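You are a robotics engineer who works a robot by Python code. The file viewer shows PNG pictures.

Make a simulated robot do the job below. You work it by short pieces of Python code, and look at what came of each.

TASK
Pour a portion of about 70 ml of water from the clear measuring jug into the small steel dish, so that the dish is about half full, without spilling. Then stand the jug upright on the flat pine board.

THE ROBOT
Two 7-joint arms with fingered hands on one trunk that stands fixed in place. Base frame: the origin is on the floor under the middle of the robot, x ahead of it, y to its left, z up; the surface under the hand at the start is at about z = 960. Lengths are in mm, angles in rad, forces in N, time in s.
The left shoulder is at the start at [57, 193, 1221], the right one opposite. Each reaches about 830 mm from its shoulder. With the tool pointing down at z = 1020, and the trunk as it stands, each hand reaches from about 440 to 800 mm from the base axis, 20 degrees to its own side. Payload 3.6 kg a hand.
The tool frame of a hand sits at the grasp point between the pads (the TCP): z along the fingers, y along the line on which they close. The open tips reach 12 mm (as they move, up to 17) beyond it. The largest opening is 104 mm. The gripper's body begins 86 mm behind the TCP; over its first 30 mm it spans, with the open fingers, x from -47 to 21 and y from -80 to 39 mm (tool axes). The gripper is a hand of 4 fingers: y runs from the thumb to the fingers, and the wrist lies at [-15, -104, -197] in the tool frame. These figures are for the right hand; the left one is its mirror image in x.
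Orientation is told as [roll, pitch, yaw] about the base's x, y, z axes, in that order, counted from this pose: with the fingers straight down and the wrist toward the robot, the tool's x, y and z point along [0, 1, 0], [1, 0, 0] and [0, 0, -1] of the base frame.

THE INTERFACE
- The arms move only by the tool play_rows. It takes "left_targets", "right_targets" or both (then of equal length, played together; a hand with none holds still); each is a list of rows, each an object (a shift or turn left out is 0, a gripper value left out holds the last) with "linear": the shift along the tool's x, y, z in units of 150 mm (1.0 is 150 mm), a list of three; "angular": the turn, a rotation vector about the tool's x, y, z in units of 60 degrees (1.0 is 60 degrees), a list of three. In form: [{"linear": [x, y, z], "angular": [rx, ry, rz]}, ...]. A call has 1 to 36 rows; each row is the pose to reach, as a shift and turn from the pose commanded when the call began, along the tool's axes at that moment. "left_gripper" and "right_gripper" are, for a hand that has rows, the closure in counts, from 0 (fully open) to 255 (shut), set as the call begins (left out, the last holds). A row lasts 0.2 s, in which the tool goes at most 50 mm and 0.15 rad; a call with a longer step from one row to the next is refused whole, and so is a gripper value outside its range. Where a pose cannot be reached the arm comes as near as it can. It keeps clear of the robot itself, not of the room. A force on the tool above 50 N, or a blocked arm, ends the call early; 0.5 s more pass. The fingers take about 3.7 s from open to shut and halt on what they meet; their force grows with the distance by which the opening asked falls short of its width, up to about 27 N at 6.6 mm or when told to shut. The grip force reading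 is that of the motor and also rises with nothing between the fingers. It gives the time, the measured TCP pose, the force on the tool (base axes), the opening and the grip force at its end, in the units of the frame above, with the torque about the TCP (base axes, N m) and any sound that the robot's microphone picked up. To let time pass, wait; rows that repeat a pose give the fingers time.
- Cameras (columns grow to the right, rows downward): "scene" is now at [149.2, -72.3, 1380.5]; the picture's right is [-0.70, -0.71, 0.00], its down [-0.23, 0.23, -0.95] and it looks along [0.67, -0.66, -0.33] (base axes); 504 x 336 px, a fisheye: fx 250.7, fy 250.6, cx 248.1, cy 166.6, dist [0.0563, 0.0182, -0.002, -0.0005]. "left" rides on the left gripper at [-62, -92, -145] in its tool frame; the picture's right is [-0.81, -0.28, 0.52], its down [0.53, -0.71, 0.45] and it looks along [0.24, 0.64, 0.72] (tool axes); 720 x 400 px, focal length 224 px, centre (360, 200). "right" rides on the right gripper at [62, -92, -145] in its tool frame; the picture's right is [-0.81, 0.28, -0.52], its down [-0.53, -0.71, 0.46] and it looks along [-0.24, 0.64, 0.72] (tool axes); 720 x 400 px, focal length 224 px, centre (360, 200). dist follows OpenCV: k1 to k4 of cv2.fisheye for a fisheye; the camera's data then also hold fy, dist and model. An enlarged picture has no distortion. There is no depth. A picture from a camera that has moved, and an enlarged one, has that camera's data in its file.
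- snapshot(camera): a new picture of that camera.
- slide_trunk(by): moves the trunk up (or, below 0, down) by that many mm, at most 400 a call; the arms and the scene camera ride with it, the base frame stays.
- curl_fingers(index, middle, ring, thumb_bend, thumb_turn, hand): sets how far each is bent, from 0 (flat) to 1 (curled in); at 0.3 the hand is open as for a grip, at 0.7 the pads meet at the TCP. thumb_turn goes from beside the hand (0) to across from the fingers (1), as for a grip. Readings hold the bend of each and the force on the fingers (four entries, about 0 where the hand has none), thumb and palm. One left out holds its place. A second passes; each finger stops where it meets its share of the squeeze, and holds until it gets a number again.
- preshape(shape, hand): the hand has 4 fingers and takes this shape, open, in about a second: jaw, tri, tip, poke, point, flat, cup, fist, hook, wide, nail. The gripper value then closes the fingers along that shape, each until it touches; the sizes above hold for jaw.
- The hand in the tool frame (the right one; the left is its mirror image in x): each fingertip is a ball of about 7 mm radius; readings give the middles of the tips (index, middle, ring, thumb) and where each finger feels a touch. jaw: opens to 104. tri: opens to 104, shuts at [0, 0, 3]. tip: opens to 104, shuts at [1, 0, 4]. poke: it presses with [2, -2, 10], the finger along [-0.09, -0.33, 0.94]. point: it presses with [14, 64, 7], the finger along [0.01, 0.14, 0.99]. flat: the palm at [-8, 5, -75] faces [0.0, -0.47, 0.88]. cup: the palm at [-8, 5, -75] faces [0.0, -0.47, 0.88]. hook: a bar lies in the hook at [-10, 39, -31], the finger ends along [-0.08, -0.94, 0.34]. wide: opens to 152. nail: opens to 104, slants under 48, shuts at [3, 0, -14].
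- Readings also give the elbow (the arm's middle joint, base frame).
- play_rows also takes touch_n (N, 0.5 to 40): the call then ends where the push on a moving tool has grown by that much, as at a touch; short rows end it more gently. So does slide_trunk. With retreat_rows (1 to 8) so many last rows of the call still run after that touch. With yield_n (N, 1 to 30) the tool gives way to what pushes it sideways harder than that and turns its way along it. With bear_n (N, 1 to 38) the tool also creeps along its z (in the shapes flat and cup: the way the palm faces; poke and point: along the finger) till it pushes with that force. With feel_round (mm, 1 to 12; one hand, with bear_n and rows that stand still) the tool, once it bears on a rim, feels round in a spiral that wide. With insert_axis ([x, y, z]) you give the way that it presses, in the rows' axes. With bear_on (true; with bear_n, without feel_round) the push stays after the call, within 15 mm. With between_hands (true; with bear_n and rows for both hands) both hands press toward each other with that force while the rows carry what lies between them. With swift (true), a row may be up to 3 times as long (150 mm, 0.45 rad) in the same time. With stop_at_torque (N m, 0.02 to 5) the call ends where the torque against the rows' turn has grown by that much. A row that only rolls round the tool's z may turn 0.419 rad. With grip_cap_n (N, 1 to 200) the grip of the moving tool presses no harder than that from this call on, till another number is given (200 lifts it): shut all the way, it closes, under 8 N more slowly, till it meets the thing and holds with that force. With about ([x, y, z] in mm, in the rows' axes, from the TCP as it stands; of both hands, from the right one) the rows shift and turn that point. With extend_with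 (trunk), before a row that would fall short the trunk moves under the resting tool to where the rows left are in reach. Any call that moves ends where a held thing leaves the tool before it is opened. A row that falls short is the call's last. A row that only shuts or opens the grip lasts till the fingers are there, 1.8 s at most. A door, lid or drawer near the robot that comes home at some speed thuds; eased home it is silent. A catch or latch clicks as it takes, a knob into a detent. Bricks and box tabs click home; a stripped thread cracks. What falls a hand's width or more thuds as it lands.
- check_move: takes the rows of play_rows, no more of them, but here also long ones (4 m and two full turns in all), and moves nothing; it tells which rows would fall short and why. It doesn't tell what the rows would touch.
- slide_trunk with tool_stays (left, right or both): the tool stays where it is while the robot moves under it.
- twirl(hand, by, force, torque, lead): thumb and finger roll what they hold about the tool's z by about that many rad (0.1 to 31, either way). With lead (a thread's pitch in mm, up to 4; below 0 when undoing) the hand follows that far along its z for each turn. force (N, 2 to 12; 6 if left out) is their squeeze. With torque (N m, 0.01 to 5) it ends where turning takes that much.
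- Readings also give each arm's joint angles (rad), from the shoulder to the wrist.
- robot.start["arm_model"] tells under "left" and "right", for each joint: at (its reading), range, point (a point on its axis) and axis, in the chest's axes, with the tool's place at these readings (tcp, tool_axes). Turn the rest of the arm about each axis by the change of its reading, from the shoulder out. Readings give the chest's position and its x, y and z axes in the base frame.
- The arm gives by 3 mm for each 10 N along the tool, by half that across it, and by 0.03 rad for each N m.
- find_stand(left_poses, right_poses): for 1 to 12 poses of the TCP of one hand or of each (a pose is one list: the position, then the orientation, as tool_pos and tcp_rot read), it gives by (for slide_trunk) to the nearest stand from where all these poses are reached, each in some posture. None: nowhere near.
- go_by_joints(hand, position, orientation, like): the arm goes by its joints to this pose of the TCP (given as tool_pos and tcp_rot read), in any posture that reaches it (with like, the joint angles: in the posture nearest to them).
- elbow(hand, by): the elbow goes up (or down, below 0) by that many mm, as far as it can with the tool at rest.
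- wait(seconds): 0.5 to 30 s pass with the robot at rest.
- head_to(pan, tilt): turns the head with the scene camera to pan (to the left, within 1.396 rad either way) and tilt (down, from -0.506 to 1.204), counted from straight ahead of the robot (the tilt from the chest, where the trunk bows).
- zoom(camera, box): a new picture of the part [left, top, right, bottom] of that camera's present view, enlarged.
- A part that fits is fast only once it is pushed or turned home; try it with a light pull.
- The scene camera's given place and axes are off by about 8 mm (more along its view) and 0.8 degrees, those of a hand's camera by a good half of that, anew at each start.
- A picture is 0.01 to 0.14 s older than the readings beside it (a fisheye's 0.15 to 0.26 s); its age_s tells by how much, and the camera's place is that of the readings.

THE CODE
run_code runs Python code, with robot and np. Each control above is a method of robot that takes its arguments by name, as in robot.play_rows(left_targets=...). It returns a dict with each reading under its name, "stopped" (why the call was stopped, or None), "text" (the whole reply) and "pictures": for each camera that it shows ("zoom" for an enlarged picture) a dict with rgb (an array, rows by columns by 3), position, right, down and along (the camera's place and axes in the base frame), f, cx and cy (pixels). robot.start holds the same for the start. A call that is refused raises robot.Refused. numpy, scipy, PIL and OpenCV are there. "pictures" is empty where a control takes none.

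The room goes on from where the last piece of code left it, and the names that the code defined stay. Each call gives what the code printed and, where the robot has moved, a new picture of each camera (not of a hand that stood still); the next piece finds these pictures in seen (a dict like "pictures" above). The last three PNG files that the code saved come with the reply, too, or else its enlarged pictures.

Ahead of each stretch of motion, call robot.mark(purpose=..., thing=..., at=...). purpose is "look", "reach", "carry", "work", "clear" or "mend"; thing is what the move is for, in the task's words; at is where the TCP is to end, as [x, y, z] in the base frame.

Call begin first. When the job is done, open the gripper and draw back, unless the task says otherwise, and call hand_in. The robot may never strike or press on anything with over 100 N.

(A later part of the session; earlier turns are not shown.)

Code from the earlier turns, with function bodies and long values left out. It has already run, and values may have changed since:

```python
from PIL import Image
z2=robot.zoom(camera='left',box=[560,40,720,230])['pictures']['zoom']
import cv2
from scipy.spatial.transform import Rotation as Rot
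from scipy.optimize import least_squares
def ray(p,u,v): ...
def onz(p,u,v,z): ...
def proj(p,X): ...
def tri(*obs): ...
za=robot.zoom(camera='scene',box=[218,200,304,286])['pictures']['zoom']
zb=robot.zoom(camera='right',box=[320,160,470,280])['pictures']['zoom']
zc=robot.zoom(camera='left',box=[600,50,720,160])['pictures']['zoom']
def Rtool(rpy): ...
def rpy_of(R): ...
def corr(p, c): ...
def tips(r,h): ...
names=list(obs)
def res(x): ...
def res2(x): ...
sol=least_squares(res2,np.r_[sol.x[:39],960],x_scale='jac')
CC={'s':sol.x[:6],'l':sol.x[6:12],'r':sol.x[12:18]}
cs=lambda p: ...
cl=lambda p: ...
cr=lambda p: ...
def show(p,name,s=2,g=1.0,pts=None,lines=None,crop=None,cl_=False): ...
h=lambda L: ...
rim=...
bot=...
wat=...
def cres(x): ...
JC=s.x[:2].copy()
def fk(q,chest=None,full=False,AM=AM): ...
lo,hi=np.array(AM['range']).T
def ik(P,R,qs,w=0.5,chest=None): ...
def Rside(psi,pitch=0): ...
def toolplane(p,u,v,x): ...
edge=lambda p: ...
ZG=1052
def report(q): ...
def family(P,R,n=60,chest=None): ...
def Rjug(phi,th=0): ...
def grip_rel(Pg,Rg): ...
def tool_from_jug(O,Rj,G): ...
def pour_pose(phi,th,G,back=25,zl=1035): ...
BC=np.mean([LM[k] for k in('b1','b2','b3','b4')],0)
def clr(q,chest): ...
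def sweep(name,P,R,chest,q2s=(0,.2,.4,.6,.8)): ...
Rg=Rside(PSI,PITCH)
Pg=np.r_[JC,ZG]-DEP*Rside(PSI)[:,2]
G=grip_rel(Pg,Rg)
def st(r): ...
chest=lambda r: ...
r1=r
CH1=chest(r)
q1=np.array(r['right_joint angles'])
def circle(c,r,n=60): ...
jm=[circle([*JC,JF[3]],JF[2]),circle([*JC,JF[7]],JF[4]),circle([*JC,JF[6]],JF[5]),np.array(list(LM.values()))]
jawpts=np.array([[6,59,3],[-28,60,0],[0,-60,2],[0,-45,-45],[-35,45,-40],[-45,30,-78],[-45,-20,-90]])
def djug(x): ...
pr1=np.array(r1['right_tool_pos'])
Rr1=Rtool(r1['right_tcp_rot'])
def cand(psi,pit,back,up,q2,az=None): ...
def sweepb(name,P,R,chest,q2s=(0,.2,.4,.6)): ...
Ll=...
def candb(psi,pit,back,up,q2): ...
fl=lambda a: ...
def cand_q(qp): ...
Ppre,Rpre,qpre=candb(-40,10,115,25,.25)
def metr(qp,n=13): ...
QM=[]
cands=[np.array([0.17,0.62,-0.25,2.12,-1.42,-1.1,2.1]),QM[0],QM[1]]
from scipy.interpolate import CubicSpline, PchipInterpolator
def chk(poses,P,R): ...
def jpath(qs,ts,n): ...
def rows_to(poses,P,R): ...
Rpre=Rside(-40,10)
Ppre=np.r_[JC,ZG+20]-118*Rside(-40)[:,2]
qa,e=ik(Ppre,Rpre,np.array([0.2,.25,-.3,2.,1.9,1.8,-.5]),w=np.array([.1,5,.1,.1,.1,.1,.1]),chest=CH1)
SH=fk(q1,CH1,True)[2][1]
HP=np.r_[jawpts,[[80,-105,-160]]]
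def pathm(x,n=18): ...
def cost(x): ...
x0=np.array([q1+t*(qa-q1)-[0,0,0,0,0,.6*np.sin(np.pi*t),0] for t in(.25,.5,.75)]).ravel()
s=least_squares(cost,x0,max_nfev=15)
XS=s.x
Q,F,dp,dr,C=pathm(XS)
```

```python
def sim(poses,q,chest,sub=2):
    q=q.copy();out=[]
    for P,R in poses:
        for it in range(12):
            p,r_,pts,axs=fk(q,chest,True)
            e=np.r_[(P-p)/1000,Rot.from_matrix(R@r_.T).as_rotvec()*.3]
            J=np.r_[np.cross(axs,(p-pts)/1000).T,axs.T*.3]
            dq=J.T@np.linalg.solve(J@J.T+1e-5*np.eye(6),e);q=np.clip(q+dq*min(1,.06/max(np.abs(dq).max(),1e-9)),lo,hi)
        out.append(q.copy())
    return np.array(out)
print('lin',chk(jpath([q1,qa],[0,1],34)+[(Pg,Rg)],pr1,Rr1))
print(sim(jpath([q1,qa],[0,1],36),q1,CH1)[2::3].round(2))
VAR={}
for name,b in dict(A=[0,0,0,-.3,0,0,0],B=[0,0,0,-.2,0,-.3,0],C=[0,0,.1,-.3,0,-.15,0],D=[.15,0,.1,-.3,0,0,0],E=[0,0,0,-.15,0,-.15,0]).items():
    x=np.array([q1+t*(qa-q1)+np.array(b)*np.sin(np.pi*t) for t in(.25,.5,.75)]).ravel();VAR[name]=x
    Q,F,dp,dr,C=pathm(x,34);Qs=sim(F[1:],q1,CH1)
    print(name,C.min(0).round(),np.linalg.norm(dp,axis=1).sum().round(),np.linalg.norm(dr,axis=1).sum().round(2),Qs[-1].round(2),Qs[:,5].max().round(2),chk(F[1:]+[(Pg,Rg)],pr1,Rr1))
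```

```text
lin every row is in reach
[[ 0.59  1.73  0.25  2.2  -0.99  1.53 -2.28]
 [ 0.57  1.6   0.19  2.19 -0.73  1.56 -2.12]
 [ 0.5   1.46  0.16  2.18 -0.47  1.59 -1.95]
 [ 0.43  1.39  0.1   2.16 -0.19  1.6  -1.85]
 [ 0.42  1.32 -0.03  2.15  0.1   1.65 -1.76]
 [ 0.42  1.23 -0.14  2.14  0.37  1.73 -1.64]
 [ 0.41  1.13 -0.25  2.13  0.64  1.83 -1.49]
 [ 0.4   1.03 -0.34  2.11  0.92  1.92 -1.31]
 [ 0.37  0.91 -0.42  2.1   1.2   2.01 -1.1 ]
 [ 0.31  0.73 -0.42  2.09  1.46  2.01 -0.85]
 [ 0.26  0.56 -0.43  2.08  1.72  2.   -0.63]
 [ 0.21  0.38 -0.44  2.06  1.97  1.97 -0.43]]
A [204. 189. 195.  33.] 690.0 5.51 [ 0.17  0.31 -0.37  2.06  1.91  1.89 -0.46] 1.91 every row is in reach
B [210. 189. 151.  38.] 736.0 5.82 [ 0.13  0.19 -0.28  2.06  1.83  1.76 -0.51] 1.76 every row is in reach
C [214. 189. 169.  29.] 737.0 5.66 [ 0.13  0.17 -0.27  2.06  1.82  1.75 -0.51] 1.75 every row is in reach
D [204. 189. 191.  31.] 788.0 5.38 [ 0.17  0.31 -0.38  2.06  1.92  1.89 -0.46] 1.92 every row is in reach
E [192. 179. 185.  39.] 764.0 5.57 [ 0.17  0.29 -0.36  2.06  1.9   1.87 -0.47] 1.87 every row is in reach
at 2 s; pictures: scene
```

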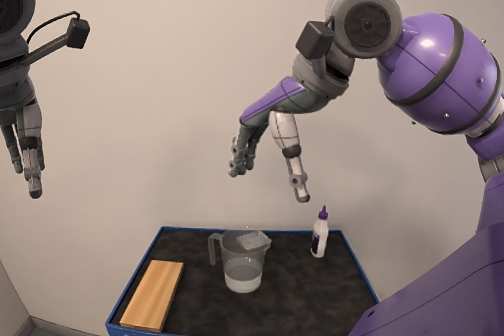

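```python
Rpre=Rside(-40,10);Ppre=np.r_[JC,ZG+30]-130*Rside(-40)[:,2]
qa,e=ik(Ppre,Rpre,np.array([0.2,.22,-.3,2.,1.9,1.8,-.5]),w=np.array([.1,5,.1,.1,.1,.1,.1]),chest=CH1)
b=np.array([0,0,0,-.32,0,-.03,0])
XA=np.array([q1+t*(qa-q1)+b*w for t,w in((.25,.8),(.5,1),(.75,.55))]).ravel()
Q,F,dp,dr,C=pathm(XA,20)
for q,(p,R),c in zip(Q,F,C): print(q.round(2),p.round(),c.round())
for phi in(-145,-138,-130,-122):
    job=[(Pg,Rg),(Pg+[0,0,40],Rg),pour_pose(phi,20,G,back=60,zl=1110),pour_pose(phi,50,G,zl=1055),pour_pose(phi,68,G,zl=1025),pour_pose(phi,20,G,back=60,zl=1110),tool_from_jug(BC+[15,-15,30],Rjug(-120),G),tool_from_jug(BC+[15,-15,0],Rjug(-120),G)]
    print(phi,chk(F[1:]+job,pr1,Rr1))
Q,F,dp,dr,C=pathm(XA,200)
rw=rows_to(F,pr1,Rr1);V=np.array([x['angular'] for x in rw])*np.pi/3
print(np.cumsum(np.linalg.norm(np.diff(V,axis=0),axis=1))[9::10],np.cumsum(np.linalg.norm(dr,axis=1))[9::10])
```

```text
[ 0.62  1.86  0.32  2.22 -1.26  1.51 -2.44] [ 288. -309. 1347.] [250. 189. 203. 258.]
[ 0.59  1.78  0.29  2.15 -1.1   1.52 -2.34] [ 281. -286. 1333.] [233. 222. 197. 240.]
[ 0.57  1.7   0.26  2.08 -0.95  1.53 -2.25] [ 273. -264. 1329.] [221. 260. 198. 238.]
[ 0.55  1.62  0.22  2.03 -0.79  1.54 -2.15] [ 264. -245. 1333.] [215. 244. 207. 251.]
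[ 0.52  1.53  0.19  1.98 -0.64  1.55 -2.06] [ 256. -233. 1344.] [217. 231. 201. 259.]
[ 0.5   1.45  0.16  1.93 -0.49  1.57 -1.96] [ 249. -227. 1359.] [227. 228. 195. 262.]
[ 0.47  1.37  0.13  1.9  -0.33  1.58 -1.87] [ 245. -229. 1376.] [243. 235. 194. 270.]
[ 0.45  1.29  0.09  1.87 -0.18  1.59 -1.77] [ 244. -238. 1392.] [233. 243. 201. 280.]
[ 0.42  1.21  0.06  1.85 -0.02  1.61 -1.68] [ 245. -253. 1405.] [224. 228. 199. 288.]
[ 0.4   1.12  0.03  1.84  0.13  1.62 -1.58] [ 249. -274. 1413.] [223. 224. 201. 251.]
[ 0.38  1.04 -0.    1.84  0.29  1.64 -1.49] [ 255. -298. 1415.] [228. 234. 207. 211.]
[ 0.35  0.96 -0.04  1.86  0.44  1.66 -1.39] [ 262. -324. 1410.] [239. 255. 222. 178.]
[ 0.33  0.88 -0.07  1.87  0.6   1.67 -1.3 ] [ 272. -349. 1398.] [252. 283. 244. 155.]
[ 0.3   0.79 -0.1   1.9   0.75  1.69 -1.2 ] [ 283. -373. 1378.] [266. 315. 273. 146.]
[ 0.28  0.71 -0.13  1.93  0.9   1.71 -1.11] [ 295. -393. 1350.] [281. 351. 277. 153.]
[ 0.25  0.63 -0.17  1.96  1.06  1.73 -1.01] [ 309. -408. 1315.] [299. 389. 261. 170.]
[ 0.23  0.55 -0.2   2.    1.21  1.75 -0.91] [ 323. -415. 1275.] [318. 426. 248. 143.]
[ 0.21  0.47 -0.23  2.03  1.37  1.77 -0.82] [ 336. -413. 1229.] [338. 411. 238. 101.]
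[ 0.18  0.38 -0.26  2.06  1.52  1.79 -0.72] [ 349. -402. 1181.] [354. 398. 232.  64.]
[ 0.16  0.3  -0.29  2.09  1.68  1.81 -0.63] [ 359. -381. 1131.] [344. 388. 231.  53.]
[ 0.13  0.22 -0.33  2.11  1.83  1.83 -0.53] [ 365. -350. 1082.] [336. 383. 233.  79.]
-145 every row is in reach
-138 every row is in reach
-130 every row is in reach
-122 right hand would fall short: row 25 (row 25: joint 5 at its end (1 is at the shoulder); short by 3.0 mm and 0.087 rad; another posture of the arm reaches the last pose; with extend_with the robot looks for a place from which the rows are in reach)
[0.313 0.62  0.922 1.22  1.512 1.801 2.088 2.376 2.669 2.973 3.296 3.645 4.024 4.438 4.886 5.366 5.87  6.388 6.909 7.421] [0.313 0.62  0.922 1.219 1.511 1.797 2.079 2.356 2.629 2.9   3.17  3.439 3.707 3.975 4.243 4.509 4.773 5.035 5.293 5.548]
at 2 s; pictures: scene
```

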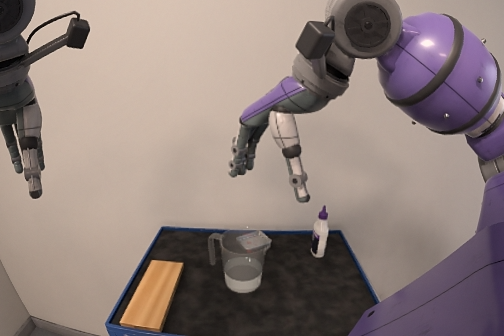

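```python
cur=r1
def pose(r=None):
    r=r or cur;return np.array(r['right_tool_pos']),Rtool(r['right_tcp_rot'])
CMD=pose()
def play(poses,**kw):
    global cur,CMD
    r=robot.play_rows(right_targets=rows_to(poses,*CMD),**kw);cur=r
    P,R=pose();dP=P-poses[-1][0];dR=Rot.from_matrix(R@poses[-1][1].T).as_rotvec()
    CMD=(np.array(poses[-1][0]),poses[-1][1]) if not r['stopped'] else (P,R)
    print('t',r['time'],'stop',r['stopped'],'err',dP.round(1),dR.round(3),'q',r['right_joint angles'],'F',r['right_force'])
    return r
fq=CubicSpline([0,.25,.5,.75,1],np.r_[[q1],XA.reshape(3,7),[qa]])
def prof(n,a=2,b=2):
    v=np.ones(n)
    for i in range(a): v[i]=(i+1)/(a+1)
    for i in range(b): v[-1-i]=min(v[-1-i],(i+1)/(b+1))
    return np.cumsum(v)/v.sum()
robot.mark(purpose='reach',thing='clear measuring jug',at=fl(Pg))
r=play([fk(fq(t),CH1) for t in 0.7*prof(32,1,0)])
q=np.array(r['right_joint angles']);print(fq(.7))
if not r['stopped'] and np.linalg.norm(pose()[0]-CMD[0])<8 and abs(q[4]-fq(.7)[4])<.5:
    r=play([fk(fq(t),CH1) for t in 0.7+0.3*prof(13,0,2)])
    if not r['stopped']: cur=r=robot.preshape(shape='wide',hand='right')
st(r)
```

```text
t 8.4 stop None err [-2.5  1.4  3.4] [ 0.006 -0.006  0.   ] q [0.286, 0.721, -0.141, 1.941, 0.913, 1.714, -1.122] F [0.4, -0.5, 0.1]
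[ 0.279  0.713 -0.133  1.93   0.904  1.711 -1.105]
t 11.3 stop None err [-1.2  2.3  2.8] [ 0.004 -0.009 -0.005] q [0.105, 0.096, -0.246, 2.117, 1.754, 1.703, -0.565] F [0.0, 0.3, 0.2]
stopped None
time 12.2
right_tool_pos [364.2, -347.5, 1084.8]
right_tcp_rot [1.401, 0.007, -2.274]
right_force [-0.4, 0.1, 0.0]
right_torque [-0.02, 0.0, -0.03]
right_finger_gap 149.2
right_grip_force 0.1
right_shape wide
right_bend [0.14, 0.17, 0.14, 0.0, 1.0]
right_finger forces [0.1, 0.1, 0.0, 0.1, 0.1, 0.0]
right_fingertips [[5.7, 82.3, -13.6], [-10.5, 81.1, -11.7], [-27.4, 82.6, -15.2], [0.8, -83.6, -13.6]]
right_joint angles [0.105, 0.096, -0.244, 2.117, 1.754, 1.703, -0.569]
right_elbow [22.6, -217.7, 997.1]
trunk travel left (down, up) [-530.0, 6.0]
chest position [-11.8, -0.9, 1310.7]
chest axes [[0.9895, 0.0, -0.1444], [0.0, 1.0, 0.0], [0.1444, 0.0, 0.9895]]
at 12 s; pictures: scene, right, left
```

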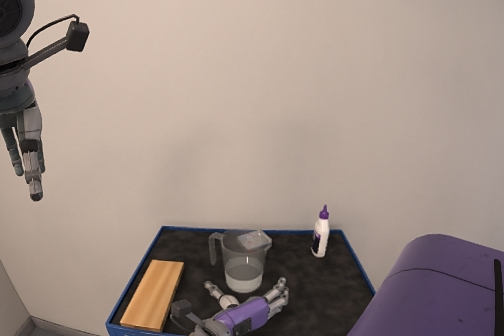

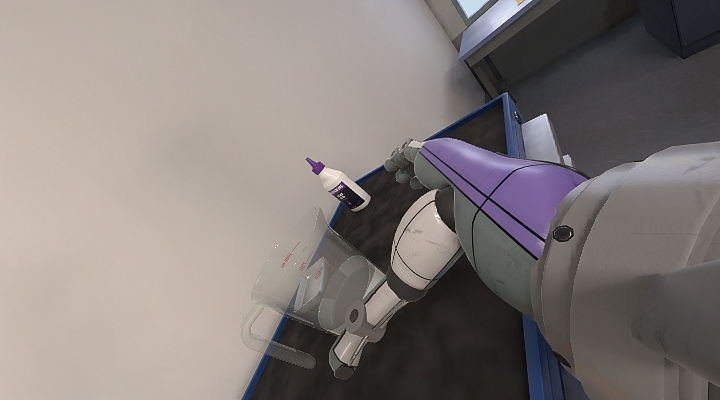

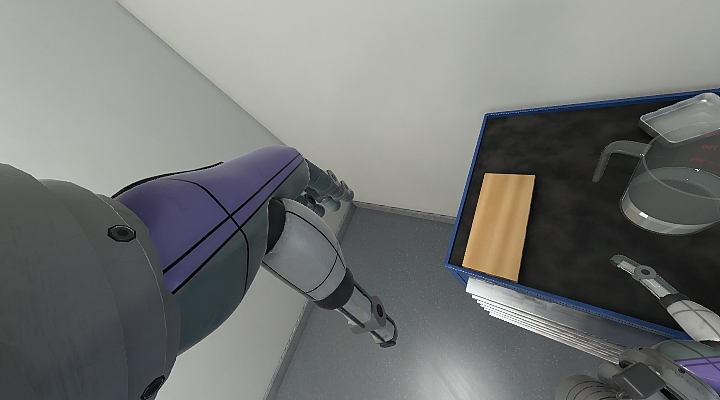

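```python
r2=cur
wa=robot.zoom(camera='right',box=[232,195,402,375])['pictures']['zoom']
wb=robot.zoom(camera='scene',box=[190,215,300,325])['pictures']['zoom']
wl=robot.zoom(camera='left',box=[585,80,720,280])['pictures']['zoom']
def level(p,target,f=None,size=(900,900)):
    # re-render a picture as an upright pinhole view aimed at target
    o=np.array(p['position']);a=np.array(target,float)-o;a/=np.linalg.norm(a);rt=np.cross(a,[0,0,1]);rt/=np.linalg.norm(rt);dn=np.cross(a,rt)
    f=f or p['f']*2;K2=np.array([[f,0,size[0]/2],[0,f,size[1]/2],[0,0,1]]);K=np.array([[p['f'],0,p['cx']],[0,p['f'],p['cy']],[0,0,1]])
    H=K2@np.array([rt,dn,a])@np.c_[p['right'],p['down'],p['along']]@np.linalg.inv(K)
    return dict(rgb=cv2.warpPerspective(p['rgb'],H,size,flags=cv2.INTER_CUBIC),position=o,right=rt,down=dn,along=a,f=f,cx=size[0]/2,cy=size[1]/2)
waL=level(cr(wa),[*JC,1040],1200,(1100,1000))
show(waL,'a.png',1,.8,pts=jm[:3]+[tips(cur,'right')],cl_=True);show(cs(wb),'b.png',2,.8,pts=jm[:3]+[tips(cur,'right')]);show(cl(wl),'c.png',2,.7,pts=jm[:3]+[tips(cur,'right')])
```

```text
at 12 s; pictures: a.png, b.png, c.png
```

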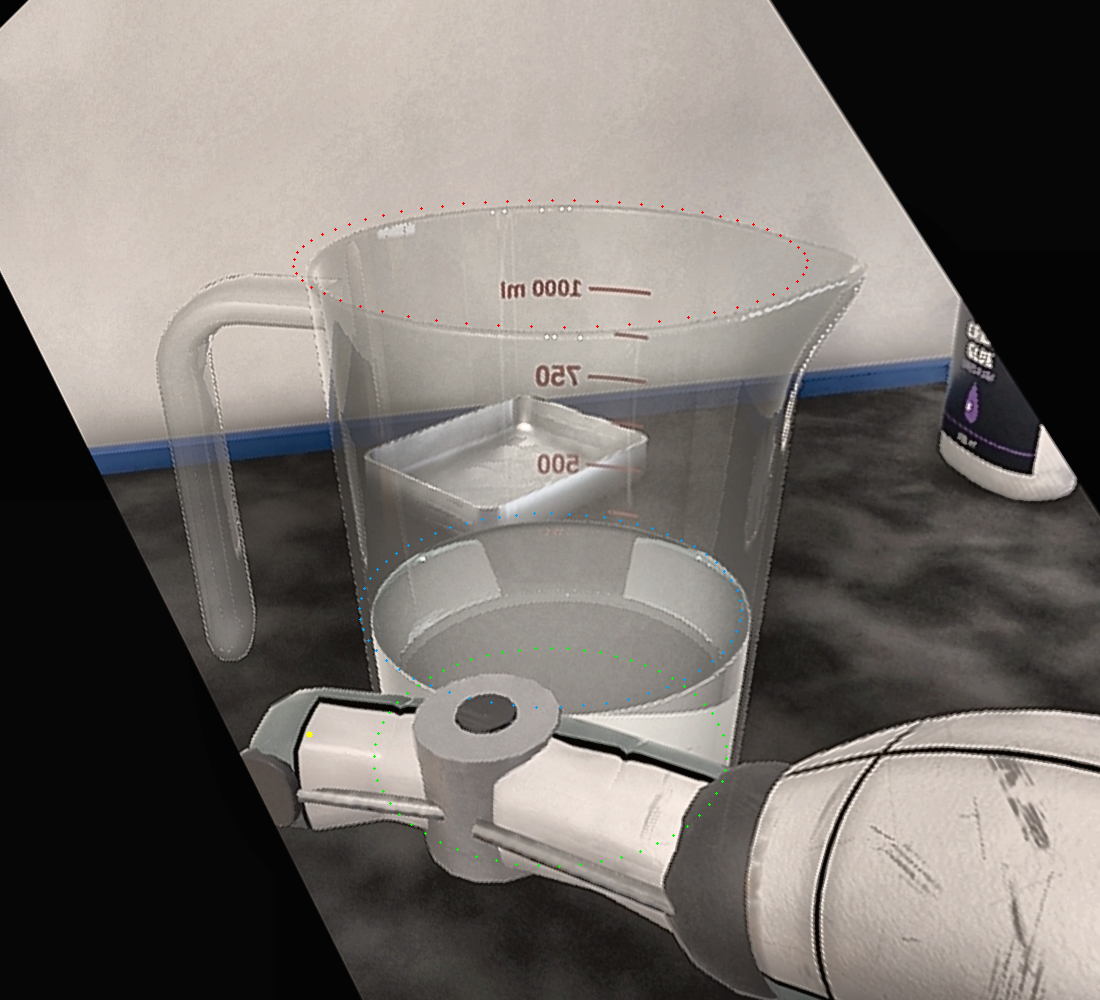

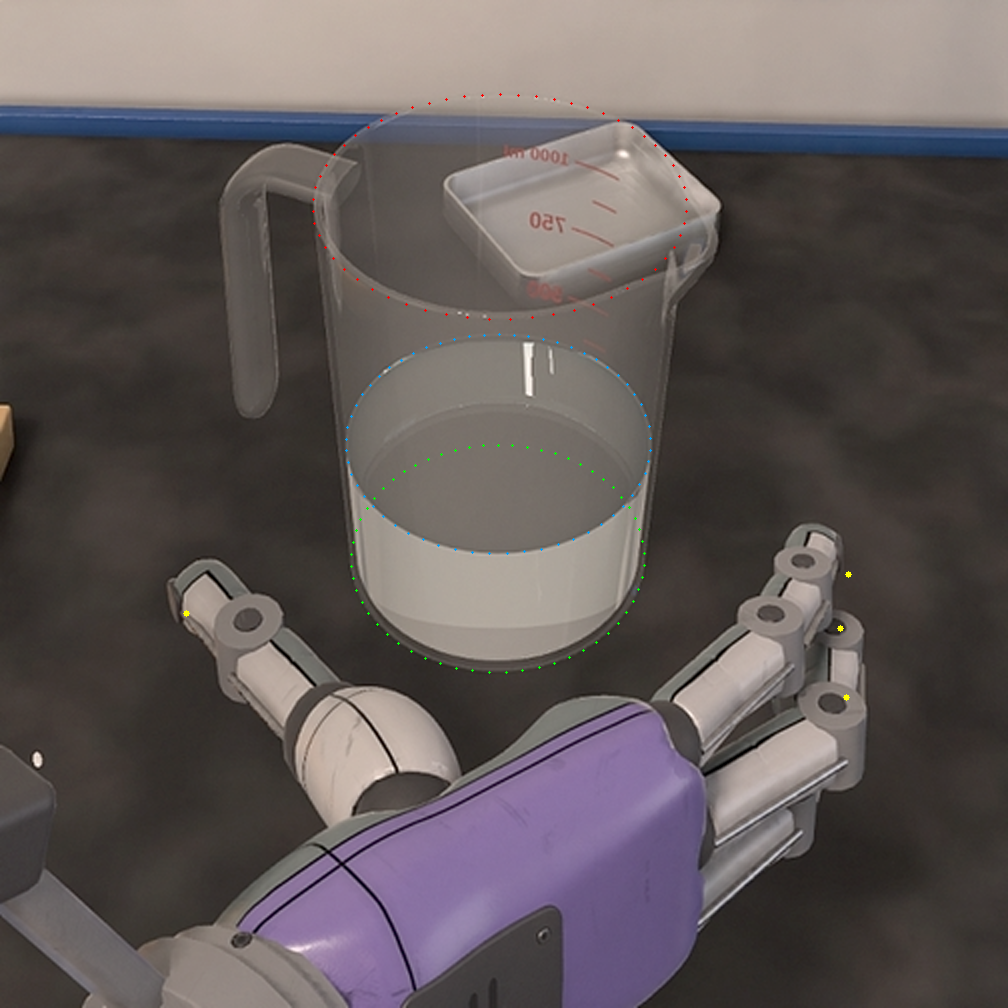

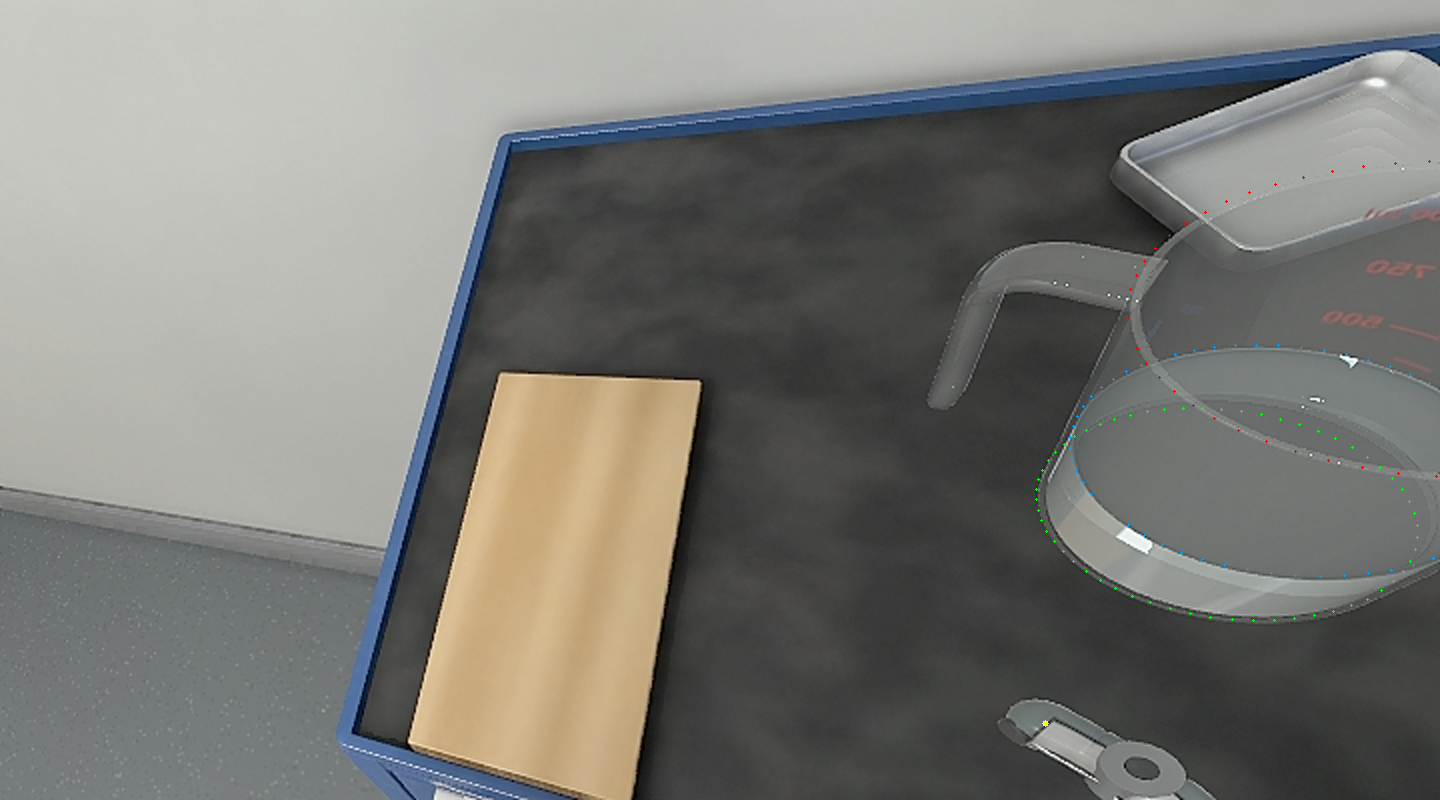

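```python
def unlevel(L,p,pts): 
    return [tuple(proj(p,(lambda o,d:o+300*d)(*ray(L,*uv)))[0]) for uv in pts]
U=lambda pts:unlevel(waL,cr(wa),pts)
RIM=[('s',za,rim[0][1]),('l',z2,rim[1][1]),('r',zb,rim[2][1]),
     ('r',wa,U([(307,270),(340,240),(420,216),(500,207),(570,205),(650,211),(740,228),(350,310),(440,331),(550,340),(650,337)])),
     ('s',wb,h([(313,205),(340,143),(420,103),(500,95),(580,105),(345,270),(420,310),(500,320),(570,313)]))]
BOT=[('s',za,bot[0][1]),('l',z2,bot[1][1]),('r',zb,bot[2][1]),('s',wb,h([(360,595),(400,643),(450,665),(500,671),(560,660),(620,618)])),('l',wl,h([(1039,495),(1060,552),(1150,606),(1270,624),(1380,600)]))]
WAT=[('s',za,wat[0][1]),('l',z2,wat[1][1]),('r',zb,wat[2][1]),
     ('r',wa,U([(370,615),(395,568),(470,531),(560,520),(650,532),(720,567),(751,620),(720,678),(650,707),(590,714),(400,672)])),
     ('s',wb,h([(346,445),(385,373),(440,345),(500,337),(570,350),(630,395),(651,445),(620,510),(560,543),(500,553),(430,540),(375,505)])),
     ('l',wl,h([(1074,445),(1100,505),(1200,562),(1330,582),(1150,362),(1280,348)]))]
SIDE=[('r',wa,U([(321,360),(345,520),(366,670),(783,490),(762,620),(742,750)])),('s',wb,h([(322,290),(335,420),(349,540),(665,360),(655,470),(648,540)]))]
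# dish outer rim edge points
DISH=[('s',za,h([(450,216),(560,184),(720,202),(780,246),(750,312),(620,358),(480,348),(420,290)])),
      ('s',wb,h([(490,161),(580,133),(660,146),(660,234),(580,263),(500,255),(465,213)])),
      ('l',wl,h([(1180,122),(1320,65),(1150,186),(1210,233),(1320,236)])),
      ('r',wa,U([(410,435),(490,405),(570,409),(620,426),(610,463),(540,494),(450,501),(400,476)]))]
def res3(x):
    r=list(res2(x[:40]));c={'s':x[:6],'l':x[6:12],'r':x[12:18]};zt=x[39]
    cx,cy,rr,zr_,rb,rw,zw,r0,r1_=x[40:49];dx,dy,da,dl,dw,dz=x[49:55]
    for Gs,R_,z in((RIM,rr,zr_),(BOT,rb,zt+1),(WAT,rw,zw)):
        for k,p,L in Gs:
            p=corr(p,c[k])
            for uv in L:
                o,d=ray(p,*uv);X=o+d*(z-o[2])/d[2];n=X[:2]-[cx,cy];e=np.linalg.norm(n)-R_;n/=np.linalg.norm(n)
                r.append(e/np.hypot(1,n@d[:2]/d[2])/.6)
    for k,p,L in SIDE:
        p=corr(p,c[k])
        for uv in L:
            o,d=ray(p,*uv);t=([cx,cy]-o[:2])@d[:2]/(d[:2]@d[:2]);X=o+t*d
            r.append((np.linalg.norm(X[:2]-[cx,cy])-(r0+(r1_-r0)*(X[2]-zt)/144))/.5)
    for k,p,L in DISH:
        p=corr(p,c[k])
        for uv in L:
            X=onz(p,*uv,dz)[:2]-[dx,dy];a=X@[np.cos(da),np.sin(da)];b_=X@[-np.sin(da),np.cos(da)]
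            r.append(max(abs(a)-dl/2,abs(b_)-dw/2)/1.2)
    r+=list((proj(corr(wl,c['l']),tips(r2,'right')[3])[0]-[519,362])/2)
    return np.array(r)
s3=least_squares(res3,np.r_[sol.x,JC,59.5,1105,50,51,1011,50,58,572,-580,np.radians(76),97,77,980],x_scale='jac',max_nfev=12)
x=s3.x;print(s3.cost,len(s3.fun));print(x[:18].reshape(3,6));print(x[18:39].reshape(-1,3),x[39]);print('jug',x[40:49]);print('dish',x[49:55],np.degrees(x[51]))
C3={'s':x[:6],'l':x[6:12],'r':x[12:18]}
print('lip',tri((corr(wa,C3['r']),*U([(866,268)])[0]),(corr(za,C3['s']),445,133),(corr(wb,C3['s']),359,118)))
print('handle end',tri((corr(wa,C3['r']),*U([(230,640)])[0]),(corr(za,C3['s']),66,274),(corr(zc,C3['l']),316,371)))
def onplane(p,uv,X0,n):
    o,d=ray(p,*uv);return o+d*((X0-o)@n)/(d@n)
Oj=np.r_[x[40:42],x[39]];Rj=Rjug(-155)
for uv in U([(866,268),(855,290),(830,327),(812,360),(798,395),(790,440)]): print(Rj.T@(onplane(corr(wa,C3['r']),uv,Oj,Rj[:,1])-Oj))
for ml,uv in zip((1000,875,750,625,500,375),U([(632,292),(632,337),(630,380),(628,425),(626,469),(624,513)])):
    o,d=ray(corr(wa,C3['r']),*uv);ts=np.linspace(280,420,1401);Xs=o+ts[:,None]*d;e=np.linalg.norm(Xs[:,:2]-Oj[:2],axis=1)-(x[47]+(x[48]-x[47])*(Xs[:,2]-Oj[2])/144);i=np.where(e<0)[0][-1];print(ml,Xs[i,2]-Oj[2])
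```

```text
83.40207690743914 256
[[ 3.769 -2.265  1.992  0.009 -0.011 -0.014]
 [ 3.072 -3.22   1.279  0.006  0.003  0.003]
 [-5.14   1.373 -4.922 -0.004 -0.005 -0.   ]]
[[ 690.525 -267.298  980.038]
 [ 620.886 -337.255  980.001]
 [ 522.225 -100.088  980.073]
 [ 452.447 -170.193  980.069]
 [ 853.563 -384.62   970.865]
 [ 543.165  -75.599  970.849]
 [ 388.847 -851.326  970.855]] 962.8821302675137
jug [ 463.053 -432.15    59.555 1105.134   50.469   50.827 1011.329   50.497   58.757]
dish [ 570.642 -579.803    1.331  101.414   81.759  980.294] 76.25108644467491
lip (array([ 401.587, -468.347, 1103.323]), [1.1, 0.7, 1.4])
handle end (array([ 546.32 , -391.86 ,  996.239]), [0.6, 0.6, 0.3])
[ 70.719   0.    141.514]
[ 68.759   0.    136.278]
[ 63.871  -0.    127.233]
[ 60.401  -0.    118.955]
[ 57.839   0.    109.96 ]
[56.882 -0.    98.088]
1000 119.50258186117071
875 106.50995060915898
750 93.6678131635149
625 79.84824748891242
500 65.93379278521616
375 51.61277583109427
at 12 s; pictures: none, as the robot has not moved
```

```python
CC.update(C3);JC=x[40:42].copy();ZT=x[39];JX=x[40:49].copy();DX=x[49:55].copy();DC=DX[:2].copy();LM=dict(zip(names,x[18:39].reshape(-1,3)));BC=np.mean([LM[k] for k in('b1','b2','b3','b4')],0)
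from scipy.spatial.transform import Slerp
def smooth(keys,n,a=2,b=3,ts=None):
    # flowing path through key poses
    Ps=np.array([k[0] for k in keys]);Rb=keys[0][1];V=np.array([Rot.from_matrix(k[1]@Rb.T).as_rotvec() for k in keys])
    if ts is None:
        d=np.hypot(np.linalg.norm(np.diff(Ps,axis=0),axis=1),150*np.linalg.norm(np.diff(V,axis=0),axis=1));ts=np.r_[0,np.cumsum(d)]/d.sum()
    f=PchipInterpolator(ts,np.c_[Ps,V]);return [(y[:3],Rot.from_rotvec(y[3:]).as_matrix()@Rb) for y in f(prof(n,a,b))]
CMD=pose()
PSI=-48;Rg=Rside(PSI,9);Pg=np.r_[JC,1050]-17*Rside(PSI)[:,2]
path=smooth([CMD,(np.r_[JC,1056]-60*Rside(-46)[:,2],Rside(-46,9)),(Pg,Rg)],10,1,3)
print(chk(path,*CMD))
robot.mark(purpose='reach',thing='clear measuring jug',at=fl(Pg))
r=play(path)
if not r['stopped'] and np.linalg.norm(pose()[0]-Pg)<4:
    r=play([CMD],right_gripper=255,grip_cap_n=12)
st(r)
```

```text
every row is in reach
t 14.7 stop None err [-0.5  0.1 -1.3] [0.004 0.008 0.004] q [0.396, 0.131, -0.101, 1.614, 1.845, 1.632, -0.375] F [-0.1, -0.3, -0.5]
t 17.6 stop None err [-0.7 -0.2  0.2] [0.004 0.008 0.004] q [0.396, 0.129, -0.103, 1.614, 1.843, 1.632, -0.375] F [-0.1, 1.7, -0.2]
stopped None
time 17.6
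right_tool_pos [451.0, -419.7, 1050.2]
right_tcp_rot [1.405, -0.003, -2.405]
right_force [-0.1, 1.7, -0.2]
right_mean force [-0.43, 0.21, -0.06]
right_torque [0.03, 0.0, 0.01]
right_finger_gap 108.6
right_grip_force 11.9
right_shape wide
right_bend [0.26, 0.27, 0.29, 0.33, 0.98]
right_finger forces [3.6, 3.2, 0.1, 0.1, 8.3, 0.1]
right_fingertips [[6.6, 67.0, -3.0], [-10.7, 65.1, 1.1], [-27.5, 62.0, -1.8], [0.0, -54.3, 3.2]]
right_touch [[6.9, 63.0, -1.5], [-10.1, 61.0, 3.2], None, [1.0, -47.5, -0.9]]
right_joint angles [0.396, 0.129, -0.103, 1.614, 1.843, 1.632, -0.375]
right_elbow [112.8, -230.0, 1015.5]
trunk travel left (down, up) [-530.0, 6.0]
chest position [-11.7, -0.7, 1310.5]
chest axes [[0.9893, 0.0, -0.1457], [0.0, 1.0, -0.0001], [0.1457, 0.0001, 0.9893]]
left_mean force [-0.09, 0.04, -0.07]
right joints allow a turn about the tool's z of [1.92, -3.316]
at 18 s; pictures: scene, right
```

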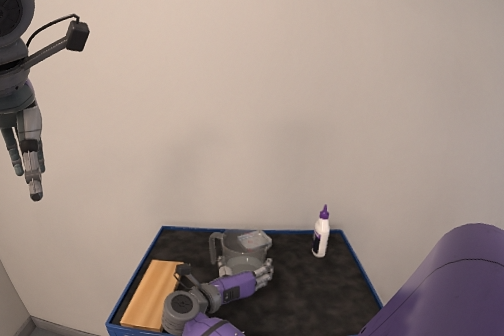

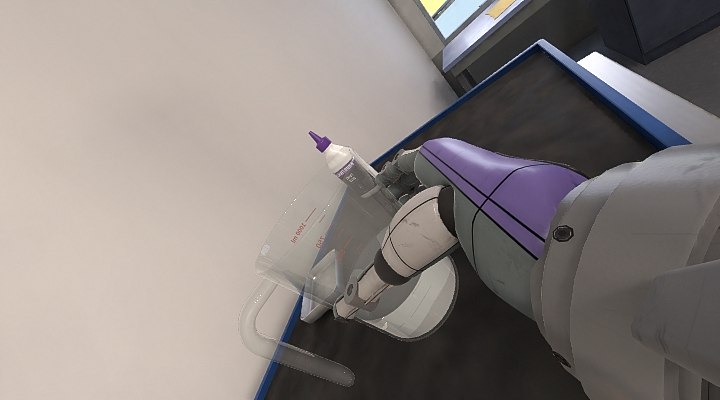

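```python
def jugmodel(O,Rj):
    t=np.linspace(0,2*np.pi,72);c=lambda r,z:np.c_[r*np.cos(t),r*np.sin(t),0*t+z]
    return [O+c(JX[2],JX[3]-ZT)@Rj.T,O+c(JX[4],1)@Rj.T,O+np.array([[70.7,0,141.5],[-92.5,0,33.4]])@Rj.T]
O0=np.r_[JC,ZT];RJ0=Rjug(-154.2)
ga=robot.zoom(camera='right',box=[230,130,480,395])['pictures']['zoom']
gb=robot.zoom(camera='scene',box=[195,215,285,305])['pictures']['zoom']
gl=robot.zoom(camera='left',box=[585,100,720,260])['pictures']['zoom']
M=jugmodel(O0,RJ0)+[tips(cur,'right'),circle([*JC,JX[6]],JX[5])]
show(level(cr(ga),[*JC,1040],800,(1100,1000)),'a.png',1,.8,pts=M);show(cs(gb),'b.png',2,.8,pts=M);show(cl(gl),'c.png',2,.7,pts=M)
```

```text
at 18 s; pictures: a.png, b.png, c.png
```

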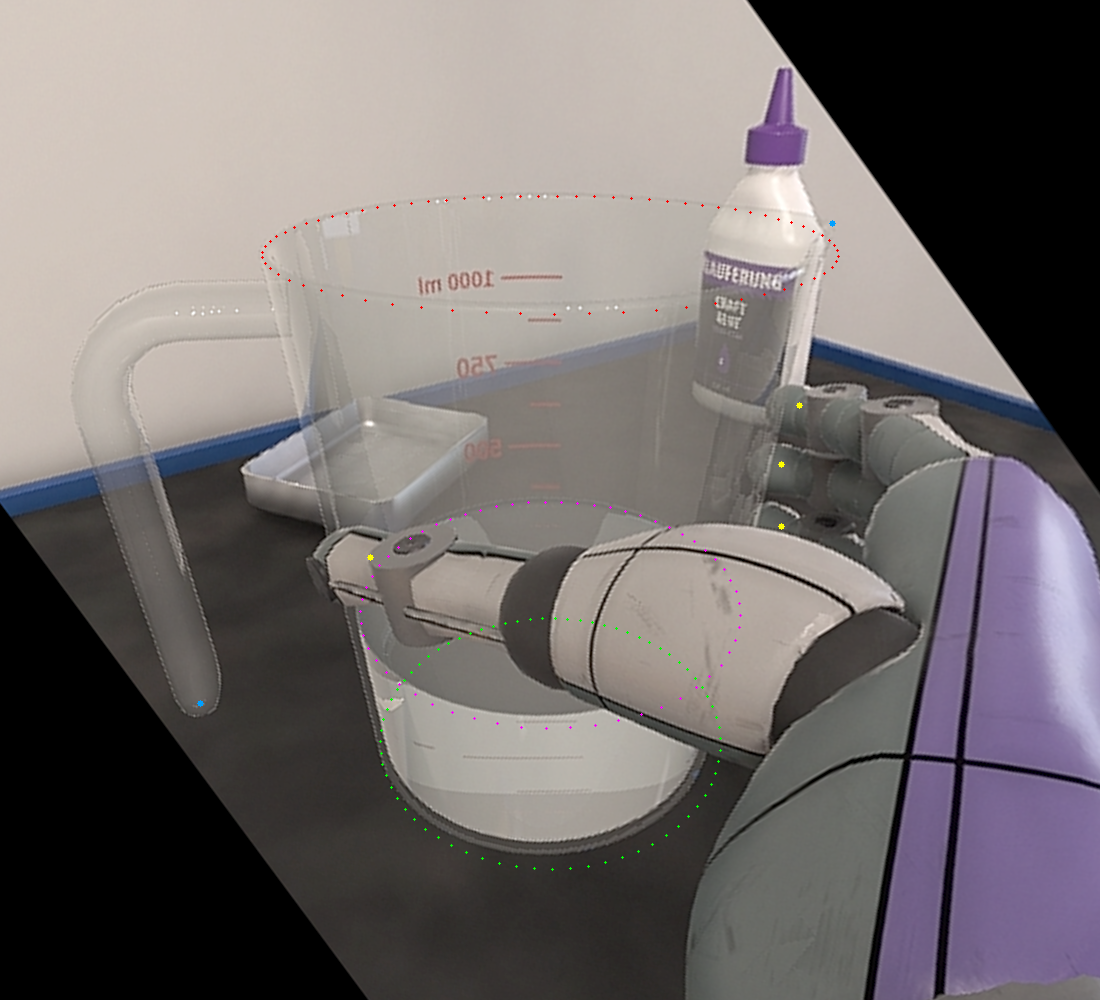

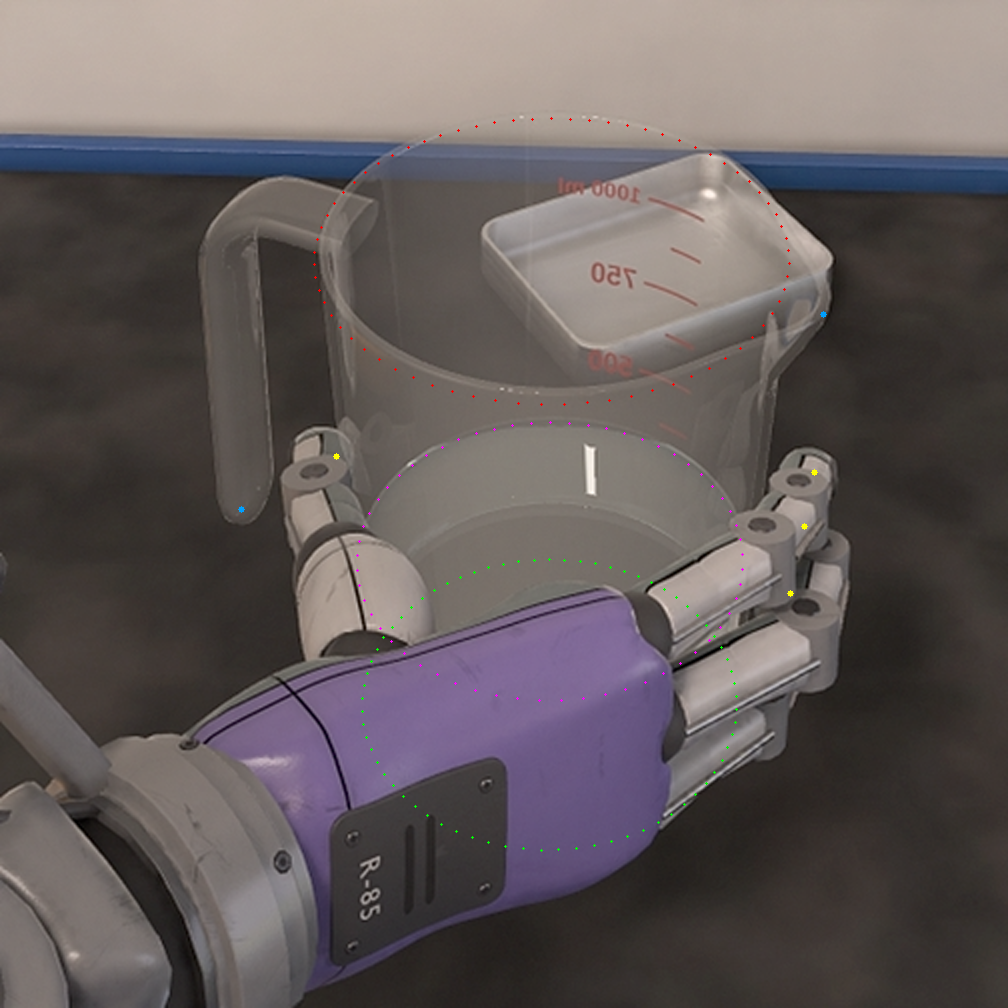

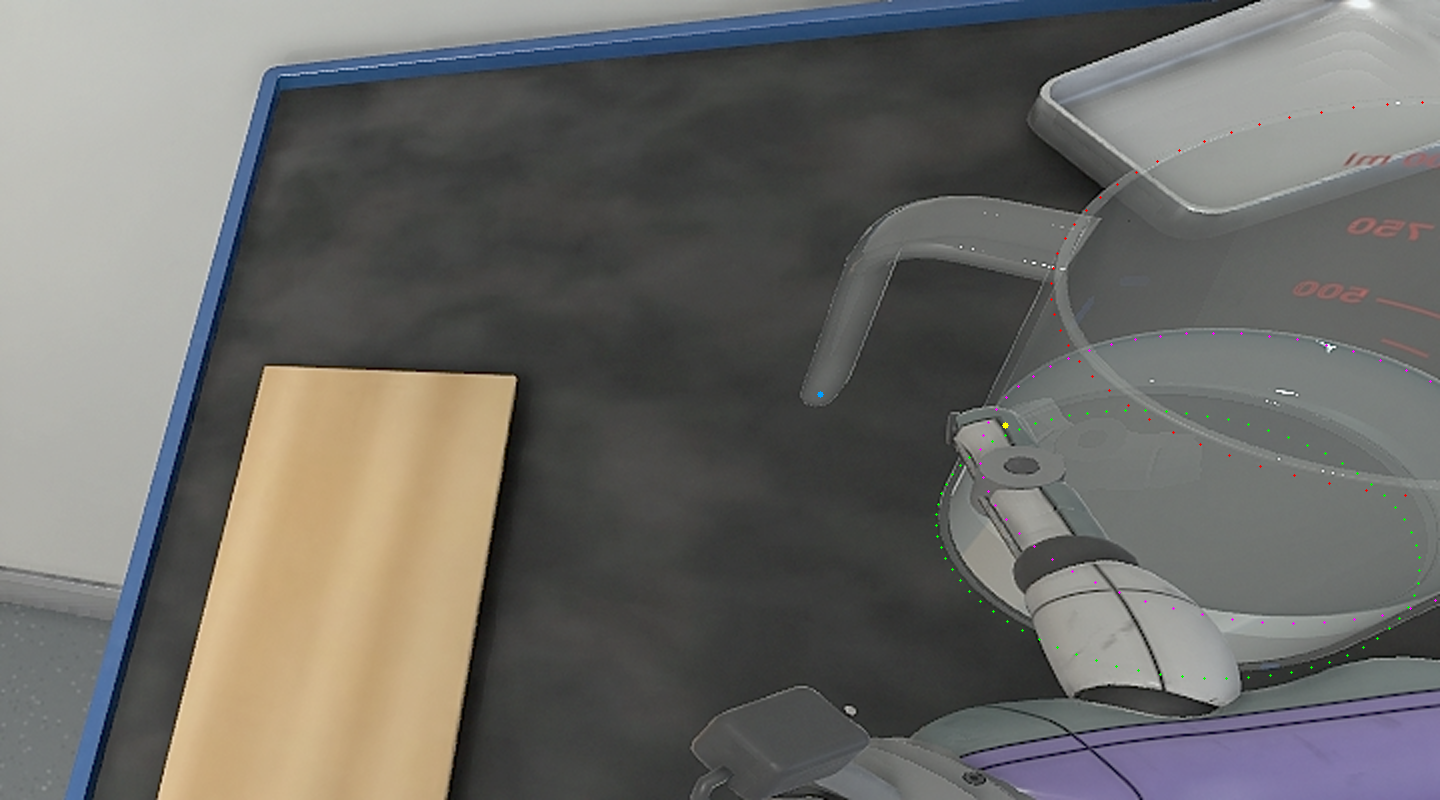

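```python
def gs(r):
    for k in('right_finger_gap','right_grip_force','right_bend','right_finger forces','right_fingertips','right_touch','right_mean force','right_torque','sound'):
        if k in r: print(k,r[k])
robot.mark(purpose='reach',thing='clear measuring jug',at=fl(Pg))
r=play([CMD]*3,right_gripper=255,grip_cap_n=24);gs(r);print(r['text'])
```

```text
t 18.7 stop None err [-0.8 -0.2  0.1] [0.003 0.01  0.004] q [0.396, 0.129, -0.103, 1.614, 1.843, 1.632, -0.377] F [-1.4, 0.4, 0.0]
right_finger_gap 106.4
right_grip_force 23.8
right_bend [0.27, 0.27, 0.29, 0.32, 0.98]
right_finger forces [10.8, 7.7, 1.4, 0.0, 20.8, 0.0]
right_fingertips [[6.6, 66.2, -2.3], [-10.3, 62.9, 1.5], [-28.1, 59.6, -0.3], [-0.3, -53.8, 2.3]]
right_touch [[6.6, 62.7, -0.5], [-10.3, 60.2, 4.5], [-25.8, 55.3, 2.0], [-0.7, -48.7, 2.2]]
right_mean force [-0.71, 1.18, 0.1]
right_torque [0.01, 0.01, 0.0]
time: 18.7
left_tool_pos: [459.6, -44.9, 1367.9]
left_tcp_rot: [-0.006, -0.002, 0.0]
left_force: [-0.4, 0.2, -0.3]
left_mean force: [0.15, -0.09, 0.06]
left_torque: [0.02, 0.01, 0.0]
left_finger_gap: 103.7
left_grip_force: 0.0
left_shape: jaw
left_bend: [0.3, 0.3, 0.3, 0.3, 0.97]
left_finger forces: [0.0, 0.0, 0.1, 0.0, 0.0, 0.0]
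left_fingertips: [[-6.1, 58.2, 3.2], [10.6, 59.4, 4.7], [28.1, 60.3, 0.7], [0.0, -59.3, 2.1]]
left_joint angles: [2.274, 0.223, -1.457, 1.475, -1.667, 1.651, -1.895]
left_elbow: [270.7, 236.6, 1474.7]
right_tool_pos: [450.9, -419.7, 1050.1]
right_tcp_rot: [1.405, -0.005, -2.405]
right_force: [-1.4, 0.4, 0.0]
right_mean force: [-0.71, 1.18, 0.1]
right_torque: [0.01, 0.01, 0.0]
right_finger_gap: 106.4
right_grip_force: 23.8
right_shape: wide
right_bend: [0.27, 0.27, 0.29, 0.32, 0.98]
right_finger forces: [10.8, 7.7, 1.4, 0.0, 20.8, 0.0]
right_fingertips: [[6.6, 66.2, -2.3], [-10.3, 62.9, 1.5], [-28.1, 59.6, -0.3], [-0.3, -53.8, 2.3]]
right_touch: [[6.6, 62.7, -0.5], [-10.3, 60.2, 4.5], [-25.8, 55.3, 2.0], [-0.7, -48.7, 2.2]]
right_joint angles: [0.396, 0.129, -0.103, 1.614, 1.843, 1.632, -0.377]
right_elbow: [112.8, -230.0, 1015.5]
right joints allow a turn about the tool's z of: [1.92, -3.316]
trunk travel left (down, up): [-530.0, 6.0]
chest position: [-11.6, -0.8, 1310.5]
chest axes: [[0.9893, 0.0, -0.1458], [0.0, 1.0, -0.0001], [0.1458, 0.0001, 0.9893]]
head pan, tilt: [-0.777, 0.332]
at 19 s; pictures: scene
```

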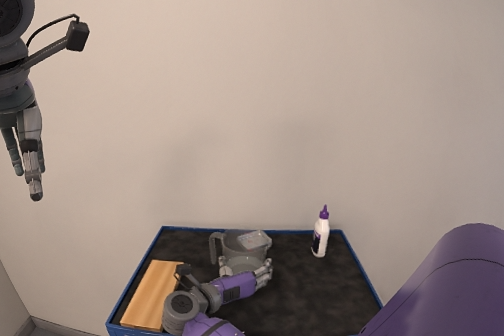

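```python
BOXJ=[230,130,480,395]
g1=robot.zoom(camera='right',box=BOXJ)['pictures']['zoom']
robot.mark(purpose='carry',thing='clear measuring jug',at=fl(Pg+[0,0,10]))
r=play([(Pg+[0,0,d],Rg) for d in(2,5,8,10)]);gs(r)
g2=robot.zoom(camera='right',box=BOXJ)['pictures']['zoom']
cur=r=robot.wait(seconds=2);gs(r);print(r['right_force'])
g3=robot.zoom(camera='right',box=BOXJ)['pictures']['zoom']
gray=lambda p:cv2.createCLAHE(3,(4,4)).apply(cv2.cvtColor(p['rgb'],cv2.COLOR_RGB2GRAY))
def ana(a,b,name): Image.fromarray(cv2.resize(np.dstack([gray(a),gray(b),gray(b)])[:,150:570],None,fx=2.4,fy=2.4,interpolation=cv2.INTER_CUBIC)).save(name)
ana(ga,g1,'a.png');ana(g1,g2,'b.png');ana(g2,g3,'c.png')
```

```text
t 20.4 stop stopped in row 4 (right hand): the held thing left the tool; the commanded pose is now the measured one err [-0.7 -0.7  0.6] [-0.001  0.004  0.003] q [0.403, 0.131, -0.099, 1.637, 1.84, 1.635, -0.401] F [0.7, 0.4, -0.2]
right_finger_gap 42.4
right_grip_force 0.0
right_bend [0.45, 0.47, 0.34, 0.67, 1.0]
right_finger forces [0.0, 0.0, 0.0, 0.0, 0.1, 0.0]
right_fingertips [[6.6, 39.4, 5.2], [-11.1, 38.5, 4.1], [-27.2, 55.1, 1.1], [0.9, -9.1, 1.2]]
right_torque [-0.01, 0.02, 0.01]
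right_finger_gap 0.0
right_grip_force 3.1
right_bend [0.7, 0.71, 0.71, 0.7, 1.0]
right_finger forces [0.1, 0.0, 0.0, 0.1, 0.0, 0.0]
right_fingertips [[6.0, 6.7, 4.2], [-11.0, 3.1, 3.8], [-27.3, 4.1, -0.4], [0.2, -3.7, 3.0]]
right_mean force [-0.77, 0.25, -0.15]
right_torque [0.0, 0.04, 0.01]
[-0.2, -0.5, 0.6]
at 24 s; pictures: scene, right, a.png, b.png, c.png
```

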